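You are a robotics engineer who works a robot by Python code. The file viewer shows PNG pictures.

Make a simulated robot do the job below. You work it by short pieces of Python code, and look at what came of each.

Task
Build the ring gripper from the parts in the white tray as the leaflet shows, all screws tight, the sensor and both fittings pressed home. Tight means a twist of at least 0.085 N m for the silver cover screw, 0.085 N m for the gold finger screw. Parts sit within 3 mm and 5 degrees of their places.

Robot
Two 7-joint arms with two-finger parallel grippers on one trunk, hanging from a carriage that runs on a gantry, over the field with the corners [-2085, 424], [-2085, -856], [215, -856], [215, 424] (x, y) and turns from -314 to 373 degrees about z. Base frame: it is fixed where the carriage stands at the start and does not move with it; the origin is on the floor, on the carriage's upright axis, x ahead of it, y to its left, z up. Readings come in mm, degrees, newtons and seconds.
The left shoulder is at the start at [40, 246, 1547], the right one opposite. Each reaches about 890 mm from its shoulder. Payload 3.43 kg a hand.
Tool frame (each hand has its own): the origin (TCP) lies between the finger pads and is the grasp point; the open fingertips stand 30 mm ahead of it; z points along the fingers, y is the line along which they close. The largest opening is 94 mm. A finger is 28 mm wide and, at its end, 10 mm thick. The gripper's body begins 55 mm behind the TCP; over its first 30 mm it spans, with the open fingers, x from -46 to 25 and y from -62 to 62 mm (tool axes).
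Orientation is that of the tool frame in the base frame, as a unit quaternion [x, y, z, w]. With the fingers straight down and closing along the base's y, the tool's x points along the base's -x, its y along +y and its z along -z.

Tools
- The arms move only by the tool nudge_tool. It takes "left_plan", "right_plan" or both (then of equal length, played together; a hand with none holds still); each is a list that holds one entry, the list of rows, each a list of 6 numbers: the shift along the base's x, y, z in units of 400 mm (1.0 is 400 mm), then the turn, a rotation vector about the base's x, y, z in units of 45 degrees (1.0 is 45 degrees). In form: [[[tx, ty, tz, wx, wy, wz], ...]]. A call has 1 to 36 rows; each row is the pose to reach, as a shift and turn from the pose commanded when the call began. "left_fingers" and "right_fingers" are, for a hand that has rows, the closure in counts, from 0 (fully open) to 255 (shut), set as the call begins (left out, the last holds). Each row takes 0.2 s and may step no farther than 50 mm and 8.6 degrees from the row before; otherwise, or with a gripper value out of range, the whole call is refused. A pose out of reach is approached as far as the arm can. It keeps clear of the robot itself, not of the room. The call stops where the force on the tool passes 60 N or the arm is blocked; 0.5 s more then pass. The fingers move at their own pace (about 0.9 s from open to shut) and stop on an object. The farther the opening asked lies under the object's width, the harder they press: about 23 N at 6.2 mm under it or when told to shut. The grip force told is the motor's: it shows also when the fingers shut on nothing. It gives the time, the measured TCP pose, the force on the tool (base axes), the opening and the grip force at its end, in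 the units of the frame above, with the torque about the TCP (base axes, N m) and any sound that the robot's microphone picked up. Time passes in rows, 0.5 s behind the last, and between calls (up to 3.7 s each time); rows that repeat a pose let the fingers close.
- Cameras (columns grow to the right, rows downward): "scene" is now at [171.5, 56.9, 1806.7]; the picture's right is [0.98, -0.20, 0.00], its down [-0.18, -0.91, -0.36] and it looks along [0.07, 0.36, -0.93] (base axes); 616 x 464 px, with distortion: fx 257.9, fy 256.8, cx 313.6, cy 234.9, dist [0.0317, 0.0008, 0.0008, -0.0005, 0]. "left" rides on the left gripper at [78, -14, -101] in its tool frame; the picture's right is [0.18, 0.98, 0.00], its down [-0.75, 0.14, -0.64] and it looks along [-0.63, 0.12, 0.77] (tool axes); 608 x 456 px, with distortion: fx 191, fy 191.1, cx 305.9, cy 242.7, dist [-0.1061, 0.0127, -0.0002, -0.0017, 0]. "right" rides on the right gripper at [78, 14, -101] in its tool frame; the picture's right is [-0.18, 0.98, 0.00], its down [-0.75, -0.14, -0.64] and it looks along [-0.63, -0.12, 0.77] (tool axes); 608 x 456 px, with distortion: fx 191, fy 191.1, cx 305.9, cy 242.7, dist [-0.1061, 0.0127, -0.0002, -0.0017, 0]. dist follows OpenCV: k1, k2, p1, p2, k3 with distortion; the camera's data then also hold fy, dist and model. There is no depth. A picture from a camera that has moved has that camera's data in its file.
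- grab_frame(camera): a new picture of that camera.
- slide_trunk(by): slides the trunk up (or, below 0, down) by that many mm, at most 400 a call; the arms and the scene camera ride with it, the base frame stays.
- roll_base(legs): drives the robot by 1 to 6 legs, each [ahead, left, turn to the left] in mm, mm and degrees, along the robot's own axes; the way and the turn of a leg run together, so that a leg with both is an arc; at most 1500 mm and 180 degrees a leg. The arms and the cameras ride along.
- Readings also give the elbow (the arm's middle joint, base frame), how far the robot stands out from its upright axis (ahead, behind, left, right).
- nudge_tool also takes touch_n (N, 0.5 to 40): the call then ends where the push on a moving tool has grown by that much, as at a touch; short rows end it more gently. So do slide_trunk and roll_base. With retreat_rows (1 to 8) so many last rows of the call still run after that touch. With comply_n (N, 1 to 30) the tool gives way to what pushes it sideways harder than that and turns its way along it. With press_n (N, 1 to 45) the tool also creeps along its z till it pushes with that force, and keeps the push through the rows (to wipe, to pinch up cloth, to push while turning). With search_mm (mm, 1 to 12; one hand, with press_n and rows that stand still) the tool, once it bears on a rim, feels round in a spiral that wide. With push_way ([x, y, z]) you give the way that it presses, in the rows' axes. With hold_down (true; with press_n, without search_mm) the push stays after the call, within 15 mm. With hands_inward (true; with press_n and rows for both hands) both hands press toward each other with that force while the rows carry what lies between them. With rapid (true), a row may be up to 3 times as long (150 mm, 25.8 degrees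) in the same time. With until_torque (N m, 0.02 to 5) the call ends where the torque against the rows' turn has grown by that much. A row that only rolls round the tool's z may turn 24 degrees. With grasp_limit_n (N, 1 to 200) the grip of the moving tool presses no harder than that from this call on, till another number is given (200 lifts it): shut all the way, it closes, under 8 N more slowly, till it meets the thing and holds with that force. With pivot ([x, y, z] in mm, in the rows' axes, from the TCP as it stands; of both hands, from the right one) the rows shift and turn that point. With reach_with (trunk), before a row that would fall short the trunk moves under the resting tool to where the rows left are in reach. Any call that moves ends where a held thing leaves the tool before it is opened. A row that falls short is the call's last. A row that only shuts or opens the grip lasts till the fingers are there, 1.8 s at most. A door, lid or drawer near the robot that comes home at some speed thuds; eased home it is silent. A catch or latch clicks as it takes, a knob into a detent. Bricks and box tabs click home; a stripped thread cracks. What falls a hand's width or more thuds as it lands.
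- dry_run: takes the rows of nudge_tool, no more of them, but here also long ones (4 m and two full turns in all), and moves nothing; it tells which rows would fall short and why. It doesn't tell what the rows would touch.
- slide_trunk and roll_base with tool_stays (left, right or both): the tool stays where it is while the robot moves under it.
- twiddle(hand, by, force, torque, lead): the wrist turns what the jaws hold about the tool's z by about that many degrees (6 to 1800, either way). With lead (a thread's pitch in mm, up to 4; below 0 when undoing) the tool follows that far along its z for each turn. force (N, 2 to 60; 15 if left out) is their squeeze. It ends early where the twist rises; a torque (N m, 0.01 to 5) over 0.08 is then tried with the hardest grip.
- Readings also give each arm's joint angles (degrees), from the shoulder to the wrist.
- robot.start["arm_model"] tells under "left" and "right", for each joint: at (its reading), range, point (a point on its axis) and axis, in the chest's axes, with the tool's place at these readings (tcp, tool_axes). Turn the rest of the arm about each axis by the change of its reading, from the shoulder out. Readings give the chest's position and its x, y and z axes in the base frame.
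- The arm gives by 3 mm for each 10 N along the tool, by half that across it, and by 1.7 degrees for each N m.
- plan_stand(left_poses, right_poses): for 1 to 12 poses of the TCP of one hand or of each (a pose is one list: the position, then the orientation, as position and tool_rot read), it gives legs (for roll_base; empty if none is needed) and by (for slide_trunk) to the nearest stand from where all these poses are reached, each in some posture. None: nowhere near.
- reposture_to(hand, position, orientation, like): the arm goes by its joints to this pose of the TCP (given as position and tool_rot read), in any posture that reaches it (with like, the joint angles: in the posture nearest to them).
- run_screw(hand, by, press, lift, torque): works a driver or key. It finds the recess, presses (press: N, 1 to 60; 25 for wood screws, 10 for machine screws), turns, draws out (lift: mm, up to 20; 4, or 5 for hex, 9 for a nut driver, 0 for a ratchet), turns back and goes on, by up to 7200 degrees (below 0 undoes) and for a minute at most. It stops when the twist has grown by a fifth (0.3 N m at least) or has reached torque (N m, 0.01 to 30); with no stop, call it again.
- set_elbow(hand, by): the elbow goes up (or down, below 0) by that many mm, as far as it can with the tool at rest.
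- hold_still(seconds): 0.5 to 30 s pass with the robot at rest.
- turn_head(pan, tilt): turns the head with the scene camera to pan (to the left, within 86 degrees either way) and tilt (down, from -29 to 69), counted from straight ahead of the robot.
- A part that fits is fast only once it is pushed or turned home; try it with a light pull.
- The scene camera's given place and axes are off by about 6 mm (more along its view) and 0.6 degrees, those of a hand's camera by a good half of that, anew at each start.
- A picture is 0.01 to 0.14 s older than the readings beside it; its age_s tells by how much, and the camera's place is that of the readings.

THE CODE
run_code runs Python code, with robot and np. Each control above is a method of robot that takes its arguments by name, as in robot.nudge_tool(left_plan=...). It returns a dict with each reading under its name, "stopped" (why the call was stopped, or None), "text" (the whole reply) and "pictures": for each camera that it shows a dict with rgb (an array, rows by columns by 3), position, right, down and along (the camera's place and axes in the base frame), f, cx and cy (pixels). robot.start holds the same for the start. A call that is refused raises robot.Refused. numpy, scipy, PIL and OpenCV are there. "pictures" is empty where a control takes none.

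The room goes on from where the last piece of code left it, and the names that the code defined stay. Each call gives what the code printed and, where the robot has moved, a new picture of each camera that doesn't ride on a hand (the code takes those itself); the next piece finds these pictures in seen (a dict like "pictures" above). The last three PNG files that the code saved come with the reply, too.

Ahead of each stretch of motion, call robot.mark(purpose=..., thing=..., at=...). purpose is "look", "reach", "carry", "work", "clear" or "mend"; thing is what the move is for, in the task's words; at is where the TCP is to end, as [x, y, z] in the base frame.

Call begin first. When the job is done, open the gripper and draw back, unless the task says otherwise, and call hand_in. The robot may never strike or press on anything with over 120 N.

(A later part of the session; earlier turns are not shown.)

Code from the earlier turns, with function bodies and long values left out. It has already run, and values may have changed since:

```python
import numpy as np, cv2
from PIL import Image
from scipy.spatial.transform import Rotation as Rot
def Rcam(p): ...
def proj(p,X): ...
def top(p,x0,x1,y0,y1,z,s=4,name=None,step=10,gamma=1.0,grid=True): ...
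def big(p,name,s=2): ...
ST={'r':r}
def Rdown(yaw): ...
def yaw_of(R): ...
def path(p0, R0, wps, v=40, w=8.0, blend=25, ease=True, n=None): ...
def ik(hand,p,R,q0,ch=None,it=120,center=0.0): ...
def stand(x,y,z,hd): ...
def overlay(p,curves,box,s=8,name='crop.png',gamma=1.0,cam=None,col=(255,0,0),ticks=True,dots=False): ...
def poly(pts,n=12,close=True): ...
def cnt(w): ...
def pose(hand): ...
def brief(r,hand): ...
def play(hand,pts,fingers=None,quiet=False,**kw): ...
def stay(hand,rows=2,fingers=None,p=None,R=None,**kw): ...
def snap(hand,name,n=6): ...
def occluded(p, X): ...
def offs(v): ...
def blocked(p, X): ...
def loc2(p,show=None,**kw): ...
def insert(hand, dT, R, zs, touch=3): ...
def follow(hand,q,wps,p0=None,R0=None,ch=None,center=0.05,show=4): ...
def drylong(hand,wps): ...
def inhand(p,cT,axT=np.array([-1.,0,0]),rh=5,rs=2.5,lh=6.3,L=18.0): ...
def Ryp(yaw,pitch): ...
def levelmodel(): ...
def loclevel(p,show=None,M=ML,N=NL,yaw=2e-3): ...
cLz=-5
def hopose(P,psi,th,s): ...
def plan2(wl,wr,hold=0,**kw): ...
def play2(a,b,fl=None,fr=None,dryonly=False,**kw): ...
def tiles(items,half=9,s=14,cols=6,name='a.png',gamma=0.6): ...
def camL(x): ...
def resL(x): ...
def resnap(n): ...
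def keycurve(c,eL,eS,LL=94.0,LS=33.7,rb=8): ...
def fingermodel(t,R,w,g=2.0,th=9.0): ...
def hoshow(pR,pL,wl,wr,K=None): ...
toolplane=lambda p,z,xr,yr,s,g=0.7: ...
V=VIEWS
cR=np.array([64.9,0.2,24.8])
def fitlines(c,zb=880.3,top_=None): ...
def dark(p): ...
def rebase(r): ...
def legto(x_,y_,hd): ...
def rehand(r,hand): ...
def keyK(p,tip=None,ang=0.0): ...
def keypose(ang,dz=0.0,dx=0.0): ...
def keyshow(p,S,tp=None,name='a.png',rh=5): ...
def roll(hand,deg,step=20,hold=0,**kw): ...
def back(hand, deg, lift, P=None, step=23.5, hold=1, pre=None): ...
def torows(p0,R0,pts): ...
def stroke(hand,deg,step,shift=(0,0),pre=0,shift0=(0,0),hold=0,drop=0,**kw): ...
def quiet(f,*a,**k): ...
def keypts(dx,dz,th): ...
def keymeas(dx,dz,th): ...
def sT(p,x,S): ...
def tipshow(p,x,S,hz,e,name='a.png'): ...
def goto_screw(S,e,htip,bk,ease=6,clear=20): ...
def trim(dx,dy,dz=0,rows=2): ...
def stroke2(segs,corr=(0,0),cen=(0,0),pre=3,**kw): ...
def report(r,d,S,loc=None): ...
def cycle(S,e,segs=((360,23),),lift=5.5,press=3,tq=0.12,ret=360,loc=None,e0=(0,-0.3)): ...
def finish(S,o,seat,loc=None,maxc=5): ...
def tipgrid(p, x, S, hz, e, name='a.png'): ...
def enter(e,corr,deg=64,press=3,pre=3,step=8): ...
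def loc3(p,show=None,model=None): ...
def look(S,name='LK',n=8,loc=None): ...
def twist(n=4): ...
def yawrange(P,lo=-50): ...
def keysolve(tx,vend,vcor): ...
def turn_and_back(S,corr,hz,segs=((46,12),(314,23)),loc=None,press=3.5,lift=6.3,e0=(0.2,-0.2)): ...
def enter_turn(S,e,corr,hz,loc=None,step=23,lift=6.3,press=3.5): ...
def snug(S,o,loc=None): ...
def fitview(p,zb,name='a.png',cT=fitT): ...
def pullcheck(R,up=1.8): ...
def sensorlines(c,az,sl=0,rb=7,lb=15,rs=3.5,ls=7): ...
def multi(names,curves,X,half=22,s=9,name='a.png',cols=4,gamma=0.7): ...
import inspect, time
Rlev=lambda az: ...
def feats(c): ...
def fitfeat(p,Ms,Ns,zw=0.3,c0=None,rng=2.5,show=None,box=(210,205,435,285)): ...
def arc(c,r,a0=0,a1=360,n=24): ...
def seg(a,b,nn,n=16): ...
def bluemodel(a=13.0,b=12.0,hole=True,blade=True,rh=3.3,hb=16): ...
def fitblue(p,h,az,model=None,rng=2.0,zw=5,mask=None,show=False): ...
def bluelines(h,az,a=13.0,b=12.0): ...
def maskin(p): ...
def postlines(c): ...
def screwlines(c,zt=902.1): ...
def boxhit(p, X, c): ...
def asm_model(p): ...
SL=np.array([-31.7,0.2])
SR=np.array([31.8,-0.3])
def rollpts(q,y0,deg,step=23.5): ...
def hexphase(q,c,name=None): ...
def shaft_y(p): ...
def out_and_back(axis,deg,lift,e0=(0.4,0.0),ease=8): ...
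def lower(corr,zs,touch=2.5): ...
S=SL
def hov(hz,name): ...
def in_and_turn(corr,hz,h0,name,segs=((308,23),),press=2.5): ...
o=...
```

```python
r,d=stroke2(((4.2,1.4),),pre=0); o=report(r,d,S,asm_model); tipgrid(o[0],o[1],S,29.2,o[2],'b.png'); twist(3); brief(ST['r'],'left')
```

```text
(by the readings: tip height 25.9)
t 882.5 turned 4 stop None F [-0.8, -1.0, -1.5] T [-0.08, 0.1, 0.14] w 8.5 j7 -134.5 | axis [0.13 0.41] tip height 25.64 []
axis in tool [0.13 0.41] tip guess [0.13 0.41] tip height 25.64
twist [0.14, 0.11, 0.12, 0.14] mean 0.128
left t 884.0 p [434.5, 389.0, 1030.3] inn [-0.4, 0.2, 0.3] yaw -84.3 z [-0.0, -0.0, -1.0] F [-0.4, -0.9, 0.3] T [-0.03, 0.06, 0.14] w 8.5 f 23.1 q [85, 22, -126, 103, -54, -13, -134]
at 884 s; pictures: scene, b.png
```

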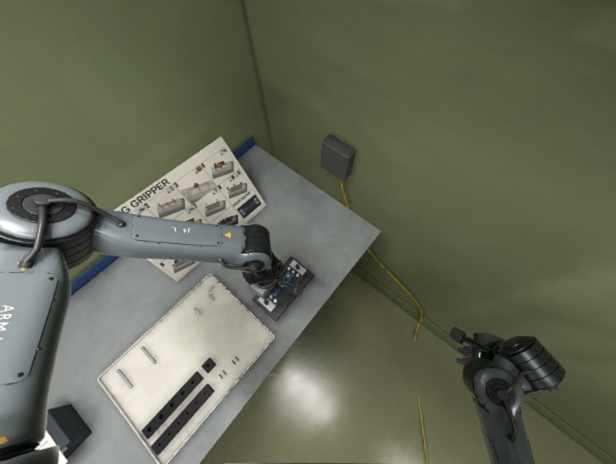

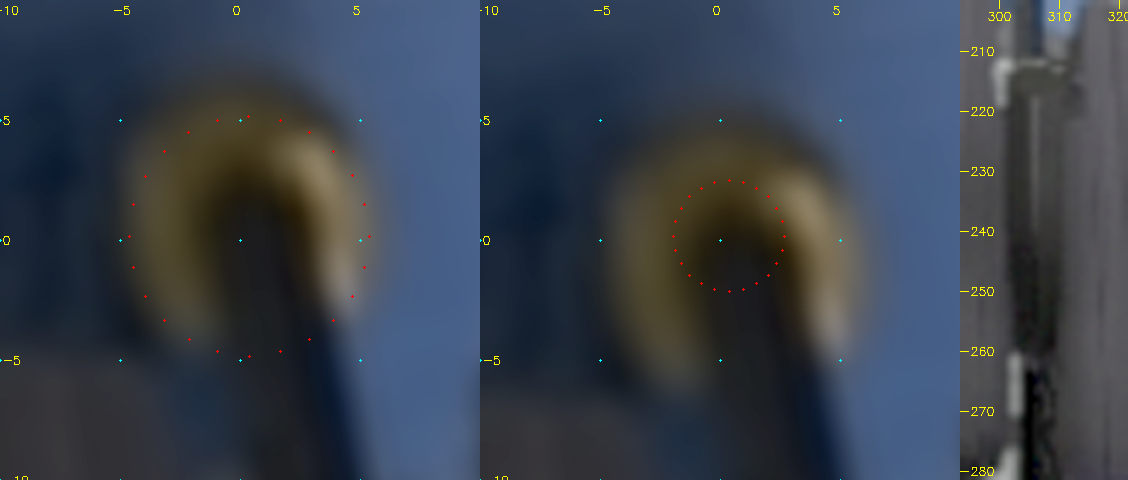

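```python
print(cR, cLz)
vis=[]
Xr=np.array([285,565,892.])
for n,q in V.items():
    try:
        u,v=proj(q,Xr); d=np.linalg.norm(q['position']-Xr)
        if 15<u<593 and 15<v<270 and not occluded(q,Xr[None])[0] and ((Xr-q['position'])@Rcam(q))[2]/d>0.55: vis.append((round(d),n))
    except Exception as e_: pass
vis.sort(); print(vis[:14])
ims=[]
for n in [vis[0][1],'A1']:
    ims.append(top(V[n],200,330,535,605,891.7,s=9,gamma=1.3))
Image.fromarray(np.vstack(ims)).save('a.png')
```

```text
[64.9  0.2 24.8] -5
[(131, 'KY2'), (131, 'KY3'), (155, 'KY1'), (158, 'SP11'), (158, 'SP12'), (161, 'SP10'), (181, 'GB2'), (182, 'GB3'), (182, 'GB4'), (182, 'SP9'), (188, 'GA2'), (189, 'GA3'), (192, 'GB1'), (198, 'GA1')]
at 884 s; pictures: a.png
```

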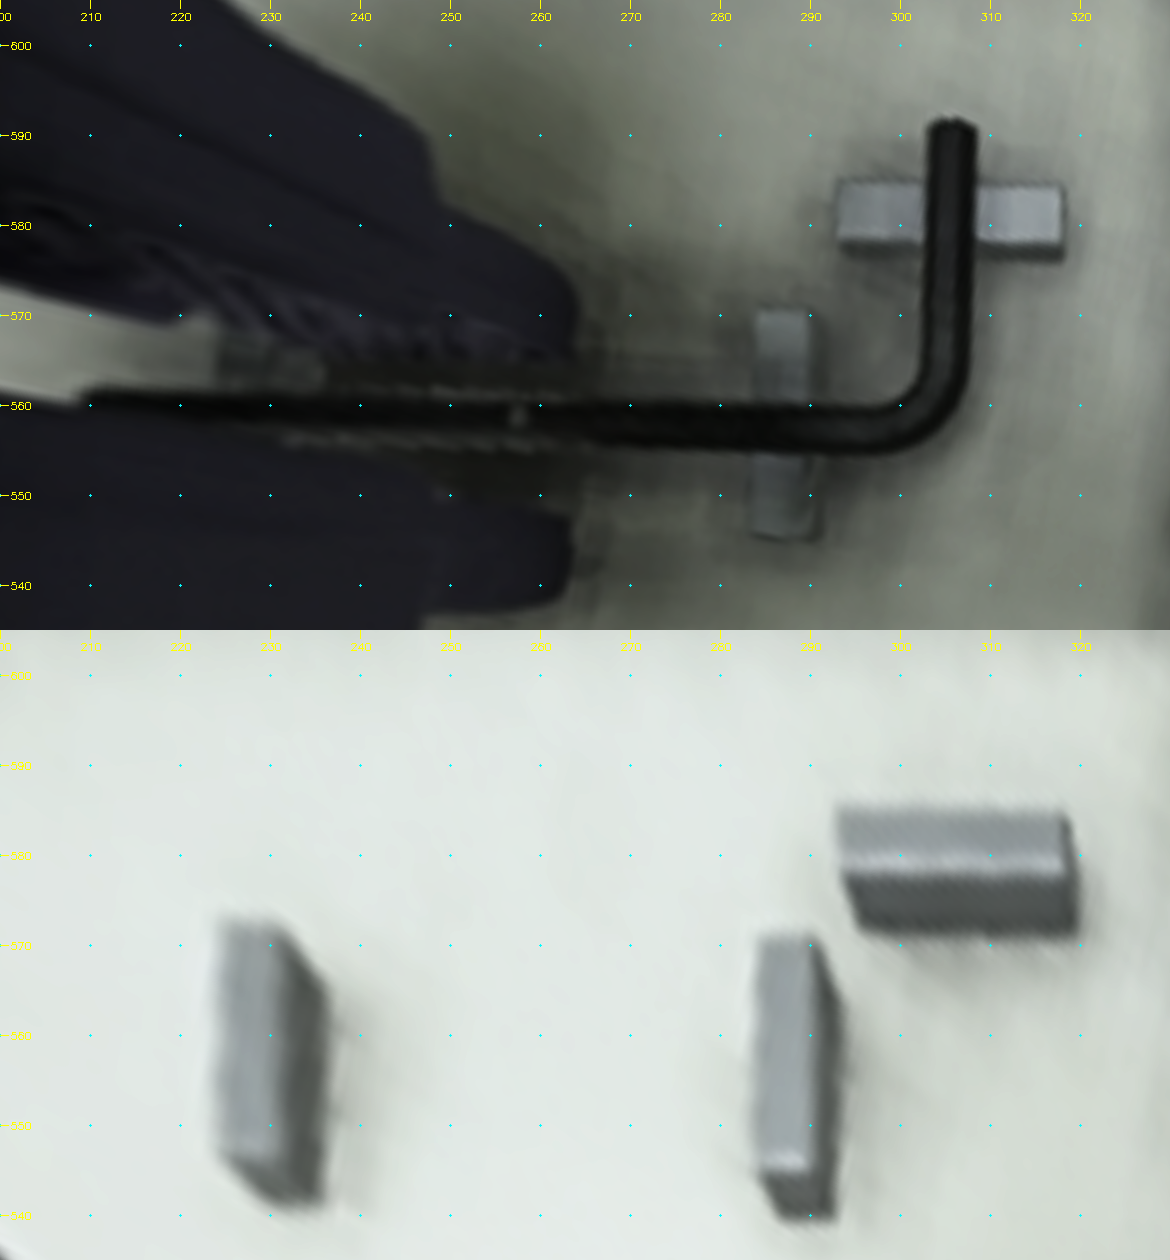

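```python
cLz=-23.0; cR=np.array([69.5,0.0,25.0])
hd=90.; ch=stand(212.8,55.5,1511.2,hd); dh=hd-38.7; Rh=Rot.from_euler('z',dh,degrees=True); B=np.array([210.2,54.1,0])
tl,Rl=pose('left'); tr,Rr=pose('right')
tl1=np.r_[tl[:2],1085.]; Rl1=Rdown(yaw_of(Rl)+10)
ql=follow('left',np.array(ST['r']['left_joint angles'],float),[(tl1,Rl1)],show=0); qr=np.array(ST['r']['right_joint angles'],float)
tl2=B+Rh.apply(tl1-B); Rl2=Rh*Rl1; tr2=B+Rh.apply(tr-B); Rr2=Rh*Rr
print(tl2,yaw_of(Rl2),tr2,yaw_of(Rr2))
for PH,psi,th,s in [((226,440,1075),180,40,1),((226,440,1075),180,50,1),((226,440,1075),180,60,1)]:
    pr,RR_,pl,RL_=hopose(np.array(PH,float),psi,th,s)
    print('\n',PH,psi,th,'pr',pr.round(),'pl',pl.round(),'left x',RL_.as_matrix()[:,0].round(2),'left z',RL_.as_matrix()[:,2].round(2),'turn',np.degrees((RL_*Rl2.inv()).magnitude()).round())
    q1=follow('left',ql,[(pl,RL_)],tl2,Rl2,ch,show=6)
    q2=follow('right',qr,[(pr-RR_.apply([0,0,50]),RR_),(pr,RR_)],tr2,Rr2,ch,show=6)
    PKd=np.array([246,558.5,919.3]); RK=Rdown(-1.4)
    q3=follow('right',q2,[(np.array([262,480,1040.]),Rdown(250)),(PKd+[0,0,60],RK),(PKd,RK)],pr,RR_,ch,show=8)
```

```text
rows 3 worst [ 0.  18.1]
[  89.05  438.53 1085.  ] -23.02725699158029 [ 593.02  260.76 1075.15] 160.51050604585927

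 (226, 440, 1075) 180 40 pr [ 295.  440. 1049.] pl [ 244.  440. 1060.] left x [-0. -1. -0.] left z [ 0.77 -0.   -0.64] turn 82.0
   0 [  97.  439. 1084.] [  84.   29. -114.  111.  -64.  -15. -127.] e 0.0 m 20
   6 [ 185.  439. 1070.] [  90.   26. -136.  112.  -13.  -15. -172.] e 0.3 m 0
   11 [ 244.  440. 1060.] [  94.    9. -147.  101.   27.    1. -172.] e 126.6 m 0
rows 12 worst [126.6   0. ]
   0 [ 575.  273. 1076.] [ -32.    9.    9.  134.   52. -109.   55.] e 0.0 m 6
   6 [ 382.  403. 1085.] [  -9.  -15.    5.  119.   41. -115.   50.] e 9.7 m 0
   10 [ 295.  440. 1049.] [  -2.  -22.    2.  102.   58. -111.   31.] e 0.0 m 1
rows 11 worst [10.2  0. ]
   0 [ 294.  442. 1049.] [  -1.  -20.   -1.  102.   57. -111.   31.] e 0.0 m 3
   8 [ 267.  474. 1041.] [   7.   -3.  -30.   96.   30. -105.   31.] e 0.0 m 10
   16 [ 255.  516. 1012.] [ 12.  -5. -27.  84.   6. -97.  -9.] e 0.0 m 18
   24 [246. 558. 958.] [ 21.  -7. -22.  63. -23. -85. -43.] e 0.0 m 16
   26 [246. 558. 919.] [ 25.  -6. -26.  53. -25. -76. -38.] e 0.0 m 17
rows 27 worst [0.  2.6]

 (226, 440, 1075) 180 50 pr [ 290.  440. 1038.] pl [ 241.  440. 1057.] left x [-0. -1.  0.] left z [ 0.64 -0.   -0.77] turn 77.0
   0 [  97.  439. 1084.] [  84.   29. -114.  110.  -64.  -15. -127.] e 0.0 m 20
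   6 [ 183.  439. 1068.] [  85.   28. -125.  111.  -29.  -16. -172.] e 0.0 m 0
   11 [ 241.  440. 1057.] [  97.    6. -147.  103.   15.   -2. -172.] e 95.9 m 0
rows 12 worst [95.9  0. ]
   0 [ 575.  273. 1075.] [ -32.    8.   10.  133.   52. -110.   54.] e 0.0 m 5
   6 [ 383.  403. 1071.] [  -6.  -23.   16.  115.   38. -115.   41.] e 19.2 m 0
   10 [ 290.  440. 1038.] [   2.  -23.   10.   95.   66. -115.   16.] e 25.1 m 0
rows 11 worst [44.  0.]
   0 [ 288.  442. 1038.] [   2.  -23.    8.   95.   64. -115.   17.] e 12.8 m 0
   8 [ 268.  471. 1040.] [   6.   -5.  -26.   95.   35. -106.   26.] e 0.0 m 9
   16 [ 256.  511. 1016.] [ 11.  -5. -28.  86.  10. -98.  -5.] e 0.0 m 17
   24 [247. 556. 981.] [ 20.  -7. -21.  69. -19. -89. -44.] e 0.0 m 16
   27 [246. 558. 919.] [ 25.  -6. -25.  53. -24. -77. -39.] e 0.0 m 17
rows 28 worst [12.8  0. ]

 (226, 440, 1075) 180 60 pr [ 282.  440. 1027.] pl [ 238.  440. 1055.] left x [-0. -1.  0.] left z [ 0.5  -0.   -0.87] turn 73.0
   0 [  98.  439. 1083.] [  84.   28. -114.  110.  -65.  -14. -127.] e 0.0 m 19
   6 [ 191.  440. 1064.] [  86.   23. -125.  108.  -34.  -14. -172.] e 0.0 m 0
   10 [ 238.  440. 1055.] [  99.    3. -147.  103.    1.   -4. -172.] e 52.5 m 0
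rows 11 worst [52.5  0. ]
   0 [ 575.  273. 1074.] [ -31.    7.   10.  133.   52. -110.   53.] e 0.0 m 5
   6 [ 381.  403. 1057.] [  -2.  -23.   24.  109.   42. -115.   31.] e 54.6 m 0
   10 [ 282.  440. 1027.] [   6.  -23.   21.   89.   64. -115.    9.] e 82.5 m 0
rows 11 worst [95.2  0. ]
   0 [ 281.  442. 1028.] [   6.  -23.   18.   89.   63. -115.    9.] e 67.0 m 0
   8 [ 267.  470. 1037.] [   6.   -8.  -23.   94.   38. -107.   22.] e 0.0 m 8
   16 [ 256.  510. 1017.] [ 11.  -4. -29.  86.  12. -98.  -4.] e 0.0 m 17
   24 [247. 556. 981.] [ 19.  -8. -21.  69. -18. -90. -45.] e 0.0 m 15
   27 [246. 558. 919.] [ 25.  -6. -25.  53. -24. -77. -40.] e 0.0 m 17
rows 28 worst [67.  0.]
at 884 s; pictures: none, as the robot has not moved
```

```python
import itertools
def qfollow(hand,q,wps,p0,R0,ch,v=70,w=15):
    pts=path(p0,R0,wps,v=v,w=w,ease=False); worst=(0,999)
    for p_,R_ in pts:
        q,e_,m=ik(hand,p_,R_,q,ch,it=22,center=0.1); worst=(max(worst[0],e_),min(worst[1],m))
        if e_>20: break
    return q,worst,m
res=[]; T0_=time.time()
for hd in (80,90):
    ch=stand(212.8,55.5,1511.2,hd); Rh=Rot.from_euler('z',hd-38.7,degrees=True)
    tl2=B+Rh.apply(tl1-B); tr2=B+Rh.apply(tr-B); Rr2=Rh*Rr
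    for px,py,pz,psi,th in itertools.product((200,260),(440,500),(1020,1075),(150,180,205),(25,40)):
        pr,RR_,pl,RL_=hopose(np.array([px,py,pz],float),psi,th,1)
        q2,w2,m2=qfollow('right',qr,[(pr-RR_.apply([0,0,50]),RR_),(pr,RR_)],tr2,Rr2,ch)
        if w2[0]>1: continue
        Rl2=Rdown(psi+90-20); q0=ql.copy(); q0[6]+=(psi+70-yaw_of(Rh*Rl1))%360; q0[6]=min(q0[6],165); q0,_,_=ik('left',tl2,Rl2,q0,ch,center=0.2)
        q1,w1,m1=qfollow('left',q0,[(pl,RL_)],tl2,Rl2,ch)
        res.append((round(min(m1,m2)),hd,px,py,pz,psi,th,np.round(w1).tolist(),np.round(w2).tolist(),q1.round().astype(int).tolist(),q2.round().astype(int).tolist()))
res=[r_ for r_ in res if r_[7][0]<=1]; res.sort(key=lambda r_:-r_[0]); print(len(res),time.time()-T0_)
for r_ in res[:14]: print(r_)
```

```text
22 10.763288497924805
(11, 90, 200, 440, 1075, 150, 25, [0.0, 20.0], [0.0, 7.0], [54, 28, -88, 77, -52, 37, 105], [-16, -12, -24, 119, 50, -88, 87])
(10, 80, 200, 440, 1075, 150, 25, [0.0, 21.0], [0.0, 7.0], [48, 41, -83, 88, -45, 33, 109], [-12, -13, -30, 112, 46, -90, 89])
(10, 80, 260, 440, 1075, 150, 25, [0.0, 21.0], [0.0, 6.0], [48, 34, -82, 84, -45, 29, 111], [-12, -13, -22, 115, 50, -94, 78])
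(10, 90, 200, 440, 1075, 180, 25, [0.0, 21.0], [0.0, 0.0], [35, 39, -74, 96, -30, 13, 121], [-4, -13, -16, 108, 45, -105, 62])
(10, 90, 260, 440, 1075, 150, 25, [0.0, 20.0], [0.0, 6.0], [53, 20, -87, 73, -51, 33, 107], [-16, -13, -15, 121, 55, -94, 75])
(8, 90, 260, 500, 1075, 150, 25, [0.0, 20.0], [0.0, 5.0], [59, 12, -91, 55, -54, 44, 102], [-6, -15, -11, 112, 52, -95, 76])
(7, 80, 200, 440, 1075, 180, 25, [0.0, 21.0], [0.0, 0.0], [30, 51, -73, 104, -20, 11, 124], [0, -16, -22, 101, 41, -105, 62])
(7, 90, 200, 440, 1020, 205, 25, [0.0, 9.0], [0.0, 0.0], [19, 37, -70, 96, -7, -2, 120], [5, -16, -9, 88, 36, -105, 41])
(7, 90, 200, 500, 1075, 150, 25, [0.0, 20.0], [0.0, 6.0], [60, 19, -92, 60, -55, 47, 100], [-7, -16, -18, 110, 49, -90, 86])
(7, 90, 200, 500, 1075, 180, 25, [0.0, 21.0], [1.0, 0.0], [40, 34, -72, 85, -35, 18, 120], [5, -16, -10, 98, 42, -105, 61])
(7, 90, 260, 440, 1020, 180, 25, [0.0, 21.0], [0.0, 4.0], [33, 27, -74, 82, -29, 12, 115], [-4, -16, -3, 102, 48, -101, 44])
(6, 80, 260, 500, 1075, 150, 25, [0.0, 21.0], [0.0, 5.0], [54, 28, -84, 70, -50, 38, 107], [-3, -17, -17, 105, 47, -94, 78])
(5, 80, 260, 440, 1020, 180, 25, [0.0, 22.0], [0.0, 4.0], [27, 37, -72, 91, -21, 10, 118], [-1, -18, -9, 95, 43, -100, 47])
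(5, 90, 260, 500, 1020, 180, 25, [0.0, 22.0], [0.0, 3.0], [38, 21, -73, 70, -34, 18, 114], [6, -18, 2, 91, 44, -100, 46])
at 884 s; pictures: none, as the robot has not moved
```

```python
t,R=pose('left'); y0=yaw_of(R); q=np.r_[t[:2],1080.]
robot.mark(purpose='clear',thing='second gold screw',at=q.tolist())
pts=[(t,Rdown(y0+5)),(t,Rdown(y0+10)),(t+[0,0,2],Rdown(y0+11)),(t+[0,0,10],Rdown(y0+11)),(t+[0,0,32],Rdown(y0+16)),(q,Rdown(y0+24))]+rollpts(q,y0+24,(184-y0-24)%360)
print(robot.dry_run(left_plan=[torows(t,R,pts)])['text'])
r=play('left',pts)
p=snap('left','F1',24); big(p,'a.png'); x=loc3(p,model=asm_model); print(x)
X=asm_model(p)[0]+x[:3]; uv=proj(p,X); lo=np.maximum(uv.min(0)-10,0);hi=np.minimum(uv.max(0)+10,[608,300])
overlay(p,[],(*lo,*hi),max(2,int(1100/max(hi-lo))),'b.png',0.7);
```

```text
every row is in reach
left t 888.0 p [434.3, 389.0, 1079.7] inn [-0.6, 0.0, -0.9] yaw -176.1 z [-0.0, 0.001, -1.0] F [0.8, 0.6, -0.4] T [0.0, 0.01, 0.02] w 8.3 f 23.2 q [77, 30, -106, 108, -72, -18, 132]
   >> None ["left joints allow a turn about the tool's z of: [320.0, -40.0]"]
[464.87 388.56 933.63   1.92]
at 888 s; pictures: scene, a.png, b.png
```

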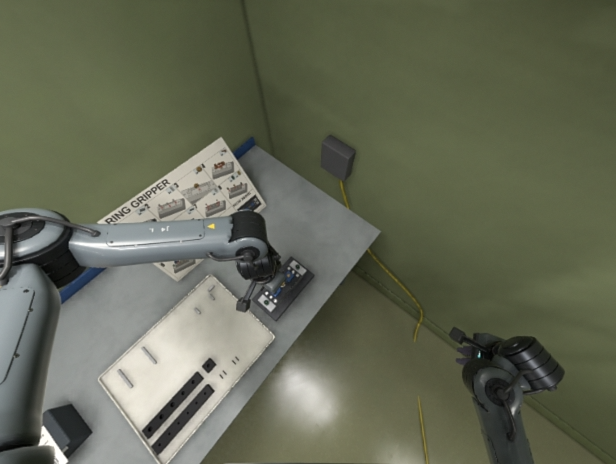

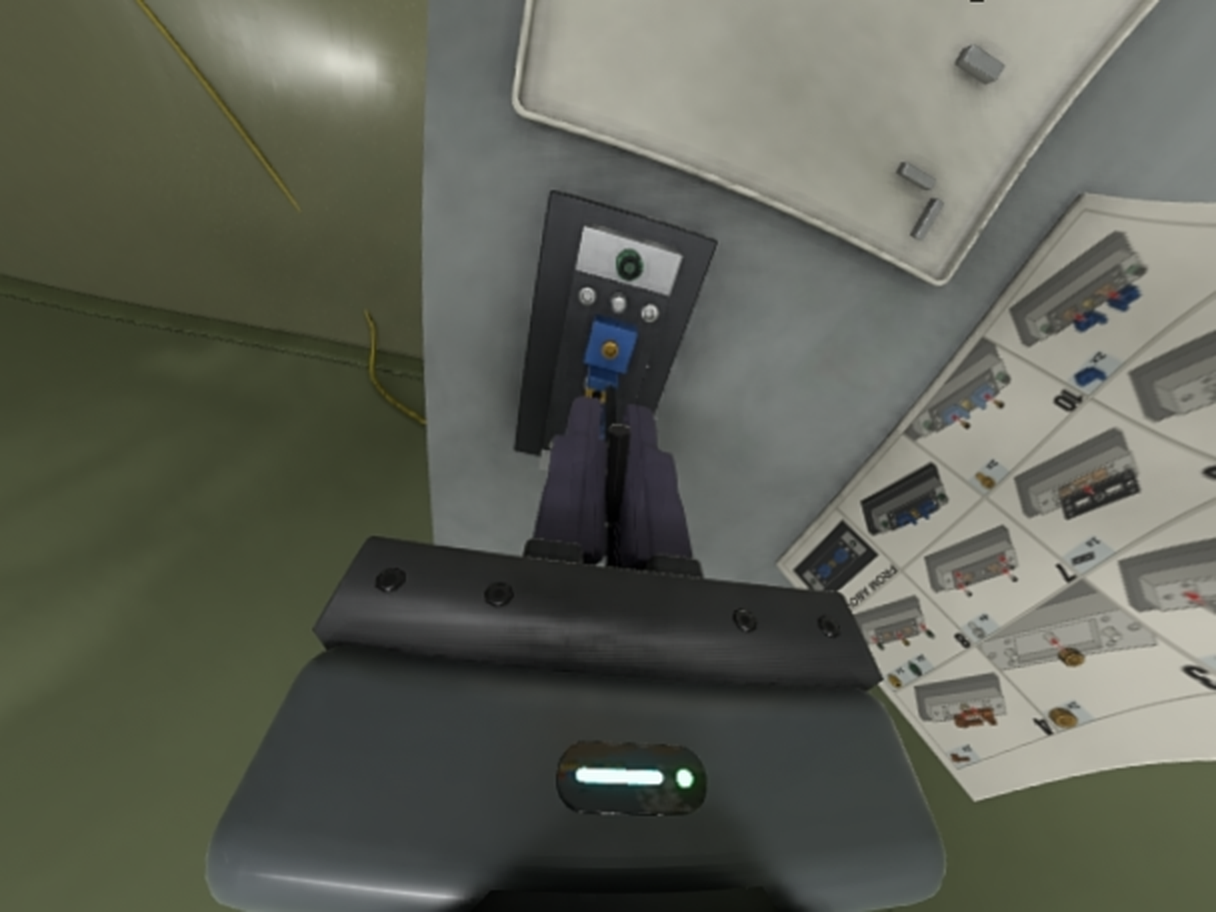

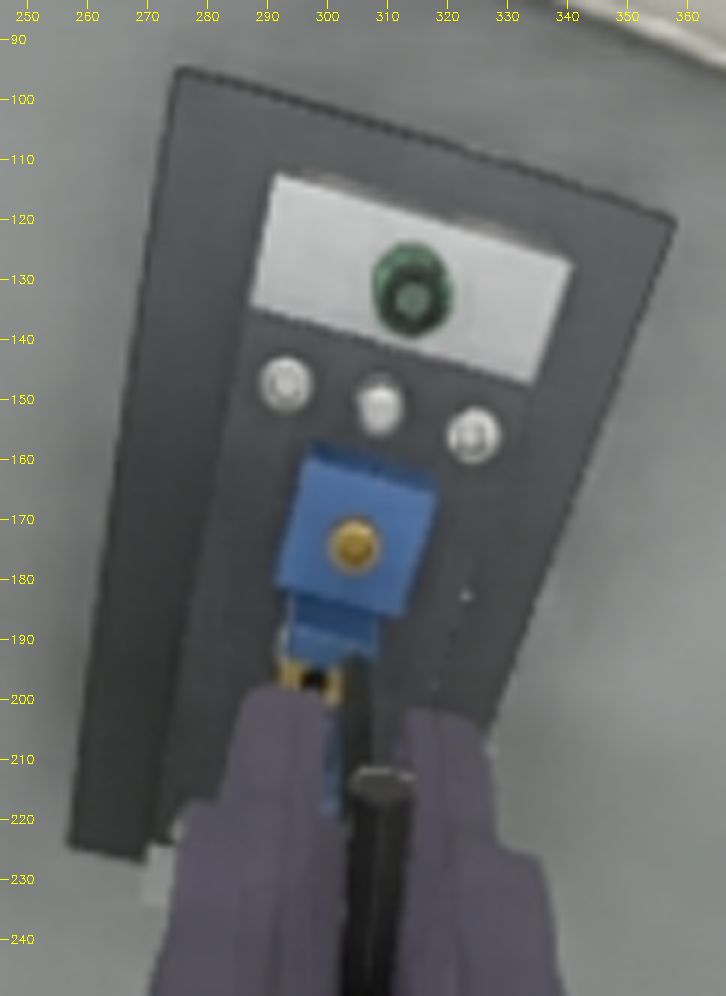

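```python
xa=fitblue(p,x[:3]+[*SL,23.4],0,bluemodel(13,13,hole=False,blade=False)); print('left finger rel',xa[:3]-x[:3],xa[3])
q=V['L0']; xq=loc3(q,model=asm_model); xb=fitblue(q,xq[:3]+[*SR,23.4],180,bluemodel(13,13,hole=False,blade=False),mask=lambda X:~occluded(q,X)); print('right finger rel',xb[:3]-xq[:3],xb[3])
PH=np.array([230,440,1075.]); pr,RR_,pl,RL_=hopose(PH,165,25,1)
robot.mark(purpose='carry',thing='hex key',at=pl.tolist())
r=robot.roll_base(legs=[[0,0,51.3]]); rebase(r); print(r['stopped'])
a,b=plan2([(pl,RL_)],[(pr-RR_.apply([0,0,42])+[35,-10,0],RR_),(pr-RR_.apply([0,0,32]),RR_)],hold=2); play2(a,b,dryonly=True)
print(pl,pr)
```

```text
blue [433.22 389.1  957.04  -0.73] n 36 med 0.07
left finger rel [-31.65   0.54  23.4 ] -0.7257436930163419
blue [495.31 388.24 956.94 179.38] n 30 med 0.08
right finger rel [31.34 -0.7  23.4 ] 179.3781905376883
left t 890.5 p [93.5, 437.6, 1079.8] inn [-0.6, 0.0, -0.9] yaw -125.2 z [-0.003, 0.002, -1.0] F [-0.3, 0.3, 0.2] T [-0.01, 0.01, 0.0] w 8.2 f 23.7 q [77, 30, -106, 108, -72, -18, 132]
right t 890.5 p [595.9, 255.5, 1074.7] inn [1.0, -1.6, 0.0] yaw 160.2 z [-0.003, -0.001, -1.0] F [-0.2, 0.2, -0.7] T [-0.02, 0.0, -0.02] w 14.8 f 0.1 q [-35, 14, 7, 133, 61, -108, 52]
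[210.5, 56.9, 89.7] [211.8, 55.9, 1513.7]
None
13 every row is in reach
[ 250.13  434.6  1065.28] [ 301.05  420.96 1068.29]
at 891 s; pictures: scene
```

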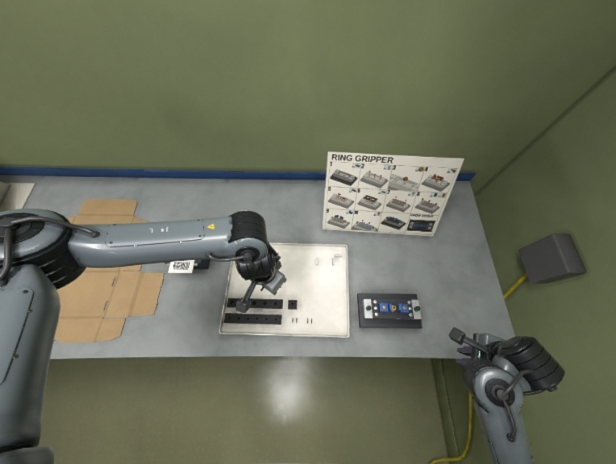

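```python
for (tl_,Rl_),(tr_,Rr_) in zip(a,b):
    K=keycurve(tl_+Rl_.apply([0,0,-23]),Rl_.apply([0,0,1]),Rl_.apply([1,0,0])); Kt=Rr_.inv().apply(K-tr_)
    dF=np.linalg.norm(np.maximum(np.abs(Kt-[0,0,-12])-[14,35,42],0),axis=1).min(); dC=np.linalg.norm(Kt-[78,14,-101],axis=1).min()
    print('%.0f/%.0f z%.0f'%(dF,dC,K[:,2].min()),end='  ')
print()
robot.mark(purpose='reach',thing='hex key',at=pr.tolist())
r=play2(a,b,fr=cnt(22))
pR=snap('right','H1r',16); pL=snap('left','H1l',16)
KL=keycurve(pL['t']+pL['R'].apply([0,0,-23]),pL['R'].apply([0,0,1]),pL['R'].apply([1,0,0]))
a_=overlay(pR,[KL]+fingermodel(pL['t'],pL['R'],8.2),(215,100,335,220),8,None,0.7,dots=True)
b_=overlay(pL,[KL]+fingermodel(pR['t'],pR['R'],22),(230,140,350,260),8,None,0.6,dots=True)
Image.fromarray(a_).save('a.png'); Image.fromarray(b_).save('b.png')
```

```text
490/442 z1008  431/403 z1008  373/365 z1008  316/328 z1010  260/292 z1012  205/259 z1015  151/230 z1019  102/206 z1024  61/184 z1029  36/166 z1033  27/159 z1035  27/159 z1035  27/159 z1035  
left t 893.3 p [250.3, 434.9, 1065.3] inn [0.2, 0.5, 0.0] yaw -105.0 z [0.877, -0.234, -0.421] F [-1.3, -1.3, -0.3] T [-0.01, -0.01, -0.01] w 8.2 f 23.1 q [49, 32, -88, 86, -33, 25, 120]
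   >> None ["left joints allow a turn about the tool's z of: [330.0, -70.0]", "right joints allow a turn about the tool's z of: [110.0, -60.0]"]
right t 893.3 p [313.5, 417.3, 1097.6] inn [-0.9, -0.3, 0.5] yaw 164.9 z [-0.406, 0.109, -0.907] F [0.7, 0.0, -0.5] T [-0.03, 0.01, 0.03] w 21.9 f 0.0 q [-8, -4, -21, 119, 58, -107, 70]
   >> None ["left joints allow a turn about the tool's z of: [330.0, -70.0]", "right joints allow a turn about the tool's z of: [110.0, -60.0]"]
at 893 s; pictures: scene, a.png, b.png
```

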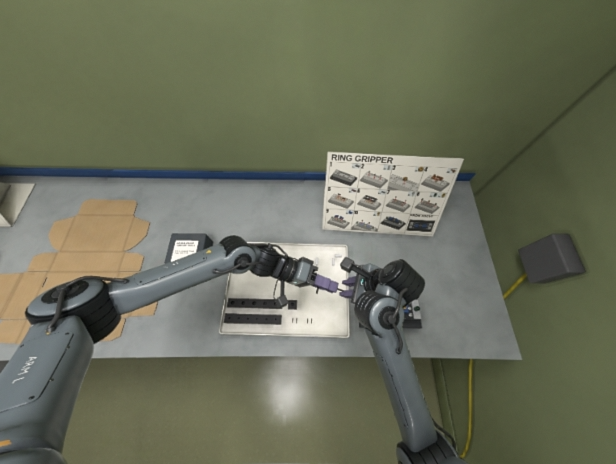

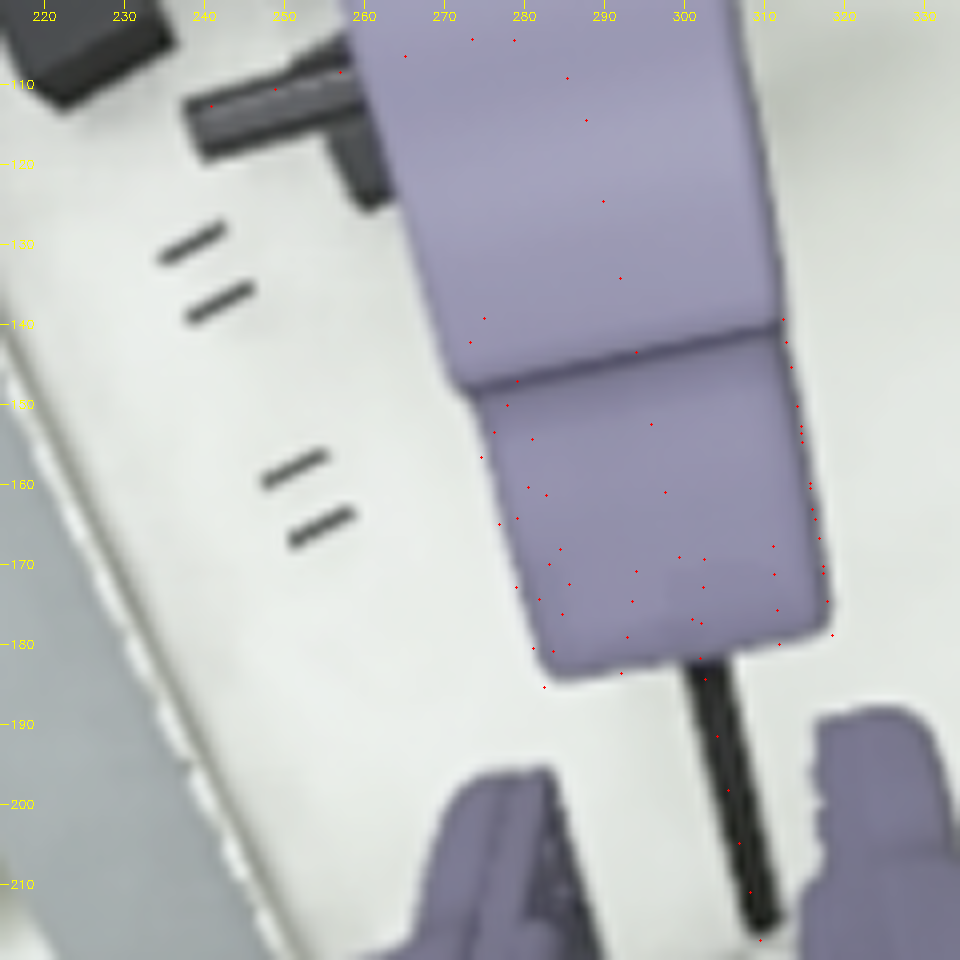

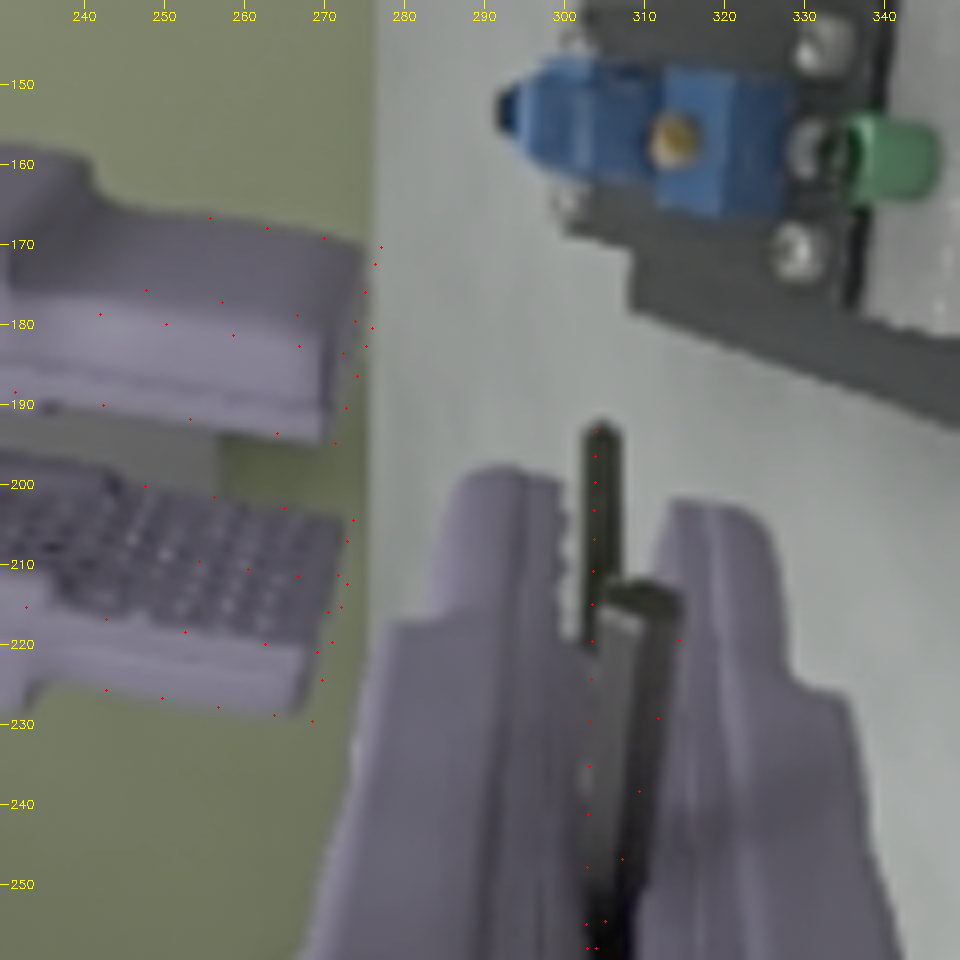

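```python
t,R=pose('right'); d=R.apply([0.0,0.4,33.6]); pts=path(t,R,[(t+d,R)],v=11)
print(robot.dry_run(right_plan=[torows(t,R,pts)])['text'])
r=play('right',pts+pts[-1:])
pR=snap('right','H2r',16); pL=snap('left','H2l',16)
KR=keycurve(pR['t']+pR['R'].apply([68.5,0,25]),pR['R'].apply([-1,0,0]),pR['R'].apply([0,-1,0]),LL=92.7)
KL=keycurve(pL['t']+pL['R'].apply([0,0.7,-21.7]),pL['R'].apply([0,0,1]),pL['R'].apply([1,0,0]),LL=92.7)
a_=overlay(pR,[KR]+fingermodel(pL['t'],pL['R'],8.2),(225,110,345,250),7,None,0.7,dots=True)
b_=overlay(pL,[KL]+fingermodel(pR['t'],pR['R'],22),(250,140,350,260),8,None,0.6,dots=True)
Image.fromarray(a_).save('a.png'); Image.fromarray(b_).save('b.png')
```

```text
every row is in reach
right t 894.7 p [300.6, 422.0, 1067.2] inn [1.5, 1.6, 0.1] yaw 164.8 z [-0.405, 0.109, -0.908] F [-0.2, -0.3, 0.2] T [0.01, -0.01, -0.03] w 21.9 f 0.1 q [-8, -10, -18, 114, 59, -101, 63]
   >> None ["right joints allow a turn about the tool's z of: [120.0, 0.0]"]
at 895 s; pictures: scene, a.png, b.png
```

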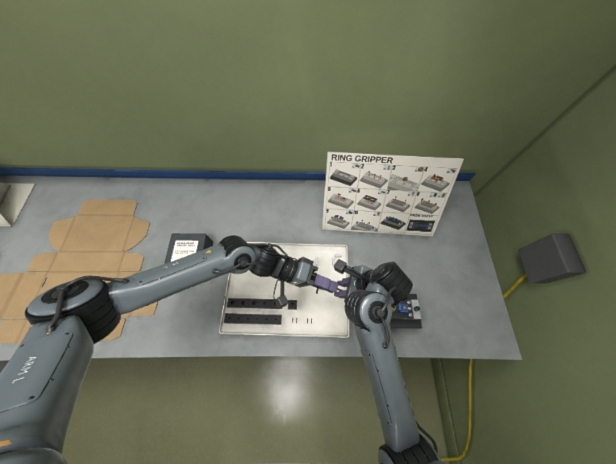

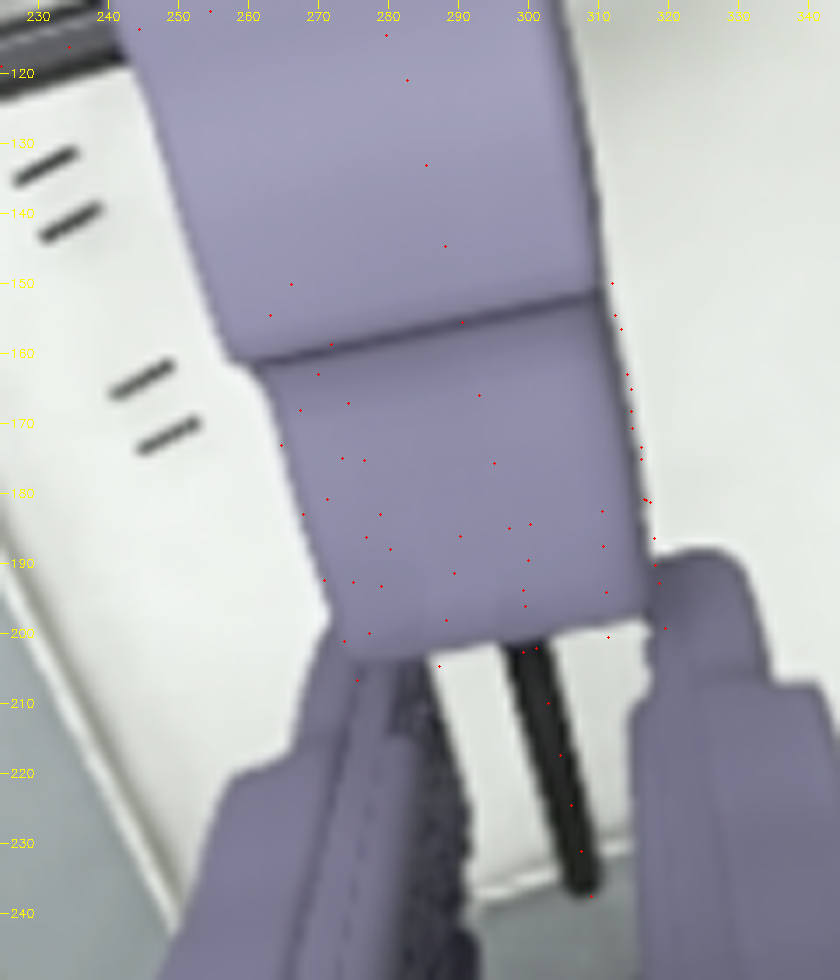

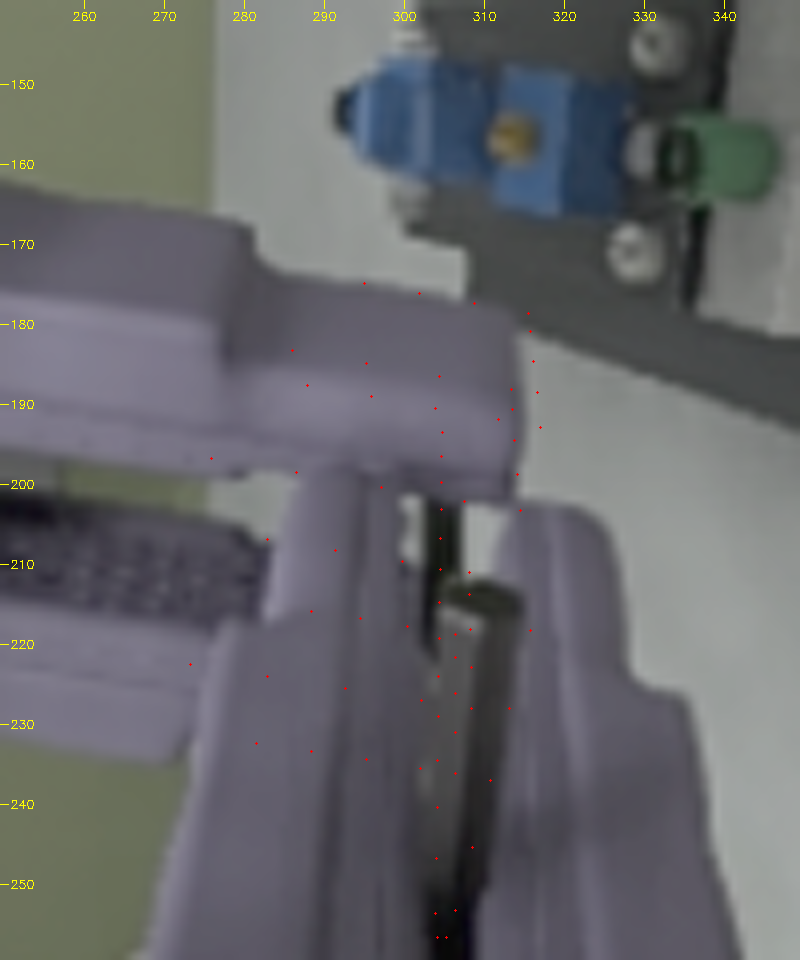

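```python
t,R=pose('right'); print('key in right tool',R.inv().apply(pL['t']+pL['R'].apply([0,0.7,46])-t))
r=play('right',[(t+R.apply([0,-0.5,0.3]),R)]*4,255)
assert 3<r['right_grip_width']<7
robot.mark(purpose='clear',thing='hex key',at=(pose('left')[0]-pose('left')[1].apply([0,0,80])).tolist())
r=stay('left',2,cnt(26)); print(r['right_grip_width'],r['right_wrist_force'])
pR=snap('right','H3r',16); pL=snap('left','H3l',16)
KR=keycurve(pR['t']+pR['R'].apply([68.5,0,25]),pR['R'].apply([-1,0,0]),pR['R'].apply([0,-1,0]),LL=92.7)
a_=overlay(pR,[KR],(205,90,345,250),6,None,0.7,dots=True)
b_=overlay(pL,[KR],(250,160,350,290),7,None,0.6,dots=True)
Image.fromarray(a_).save('a.png'); Image.fromarray(b_).save('b.png')
```

```text
key in right tool [ 0.32 -0.46 24.24]
right t 896.1 p [300.6, 421.7, 1066.9] inn [1.0, 0.4, 0.0] yaw 164.9 z [-0.405, 0.109, -0.908] F [-0.4, -2.3, 0.3] T [0.04, -0.01, 0.15] w 4.7 f 23.2 q [-9, -10, -18, 114, 58, -101, 63]
   >> None ["right joints allow a turn about the tool's z of: [120.0, 0.0]"]
left t 897.1 p [250.4, 434.8, 1065.3] inn [0.3, -0.3, -0.0] yaw -105.0 z [0.877, -0.234, -0.42] F [0.2, 0.6, 0.5] T [0.0, 0.0, -0.01] w 26.3 f 0.1 q [49, 32, -88, 86, -33, 25, 120]
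   >> None ["left joints allow a turn about the tool's z of: [330.0, -70.0]"]
4.7 [0.2, 0.4, 0.8]
at 897 s; pictures: scene, a.png, b.png
```

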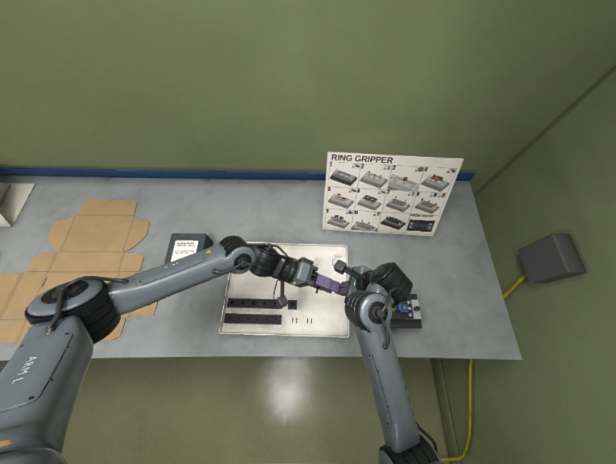

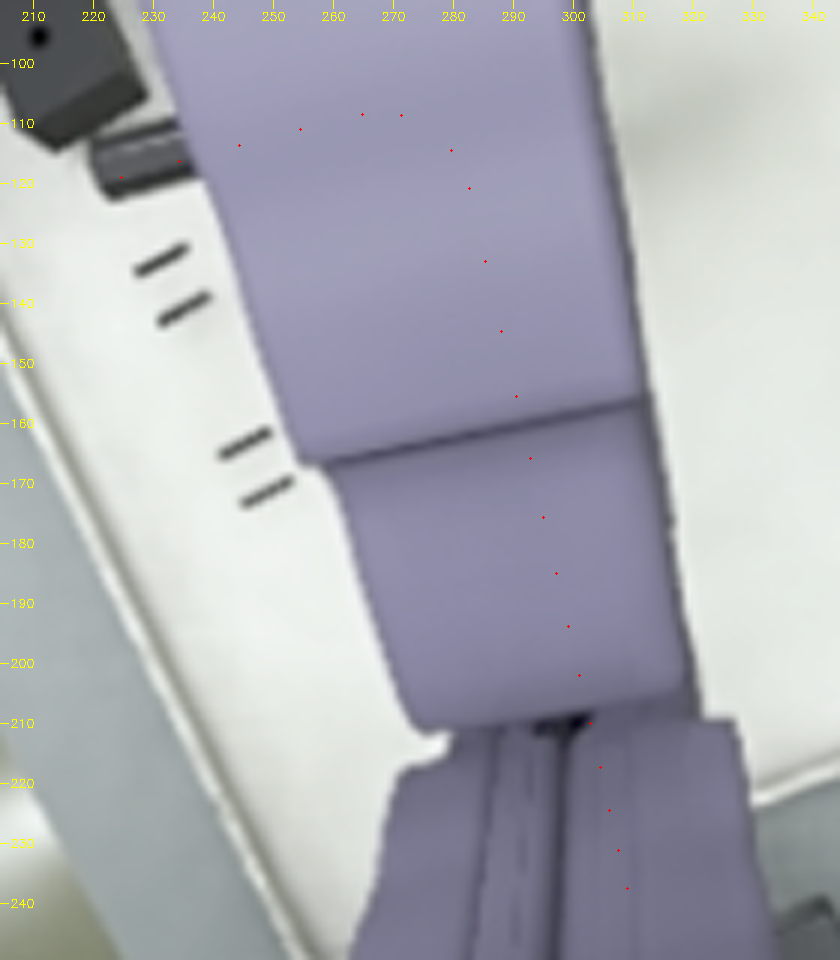

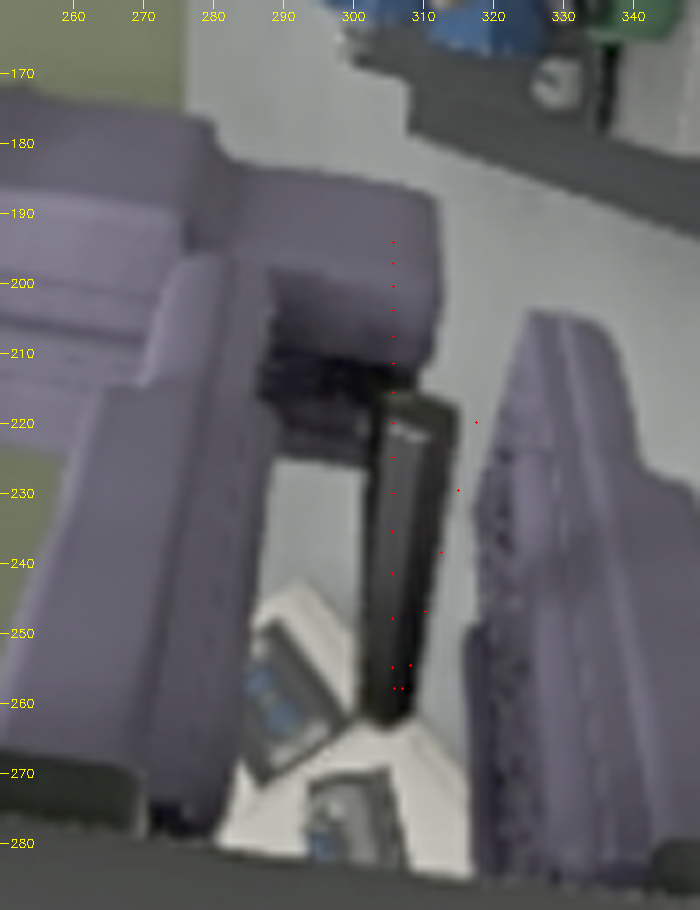

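```python
tl,Rl=pose('left'); tr,Rr=pose('right')
PKd=np.array([246.3,558.6,919.3]); RK=Rdown(-1.4)
LP=tl-Rl.apply([0,0,230])
a=path(tl,Rl,[(tl-Rl.apply([0,0,90]),Rl),(LP,Rl)],v=36)
b=[(tr,Rr)]*4+path(tr,Rr,[(np.array([278,475,1045.]),Rdown(245)),(PKd+[0,-6,62],Rdown(345)),(PKd+[0,0,14],RK)],w=8.4,blend=20)
b+=[b[-1]]*2; a+=[a[-1]]*(len(b)-len(a)); print(LP,len(b))
play2(a,b,dryonly=True)
for (tl_,Rl_),(tr_,Rr_) in list(zip(a,b))[:10]:
    K=keycurve(tr_+Rr_.apply([68.5,0,25]),Rr_.apply([-1,0,0]),Rr_.apply([0,-1,0])); print('%.0f'%Rl_.inv().apply(K-tl_)[:,2].min(),end=' ')
```

```text
[  48.73  488.6  1161.85] 32
32 every row is in reach
-3 32 67 102 138 174 200 214 218 223
at 897 s; pictures: scene
```

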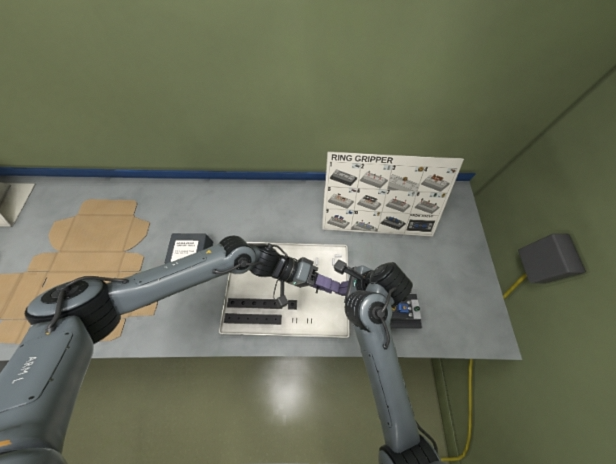

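```python
robot.mark(purpose='carry',thing='hex key',at=PKd.tolist())
r=play2(a[:-1],b[1:])
p=snap('right','K1',16); big(p,'a.png')
KR=keycurve(p['t']+p['R'].apply([68.5,0,25]),p['R'].apply([-1,0,0]),p['R'].apply([0,-1,0]),LL=92.7)
rests=[poly([(x0,y0,891.7),(x1,y0,891.7),(x1,y1,891.7),(x0,y1,891.7)],24) for x0,x1,y0,y1 in ((224,230.5,546,572),(284,290,545,571),(293,318,578,585))]
overlay(p,[KR]+rests,(205,80,345,250),6,'b.png',0.8,dots=True);
```

```text
left t 903.6 p [49.1, 488.4, 1161.9] inn [1.0, -0.5, 0.0] yaw -105.0 z [0.877, -0.234, -0.42] F [-0.1, -0.3, -0.3] T [0.0, 0.0, 0.0] w 26.3 f 0.1 q [61, 55, -86, 91, -47, 46, 114]
   >> None ["left joints allow a turn about the tool's z of: [320.0, -70.0]", "right joints allow a turn about the tool's z of: [60.0, -250.0]"]
right t 903.6 p [246.2, 558.4, 932.9] inn [-0.1, -0.4, -0.7] yaw -1.3 z [0.002, 0.002, -1.0] F [-0.2, 0.0, 0.5] T [0.0, 0.0, 0.0] w 4.7 f 23.6 q [24, -6, -25, 56, -24, -79, -41]
   >> None ["left joints allow a turn about the tool's z of: [320.0, -70.0]", "right joints allow a turn about the tool's z of: [60.0, -250.0]"]
at 904 s; pictures: scene, a.png, b.png
```

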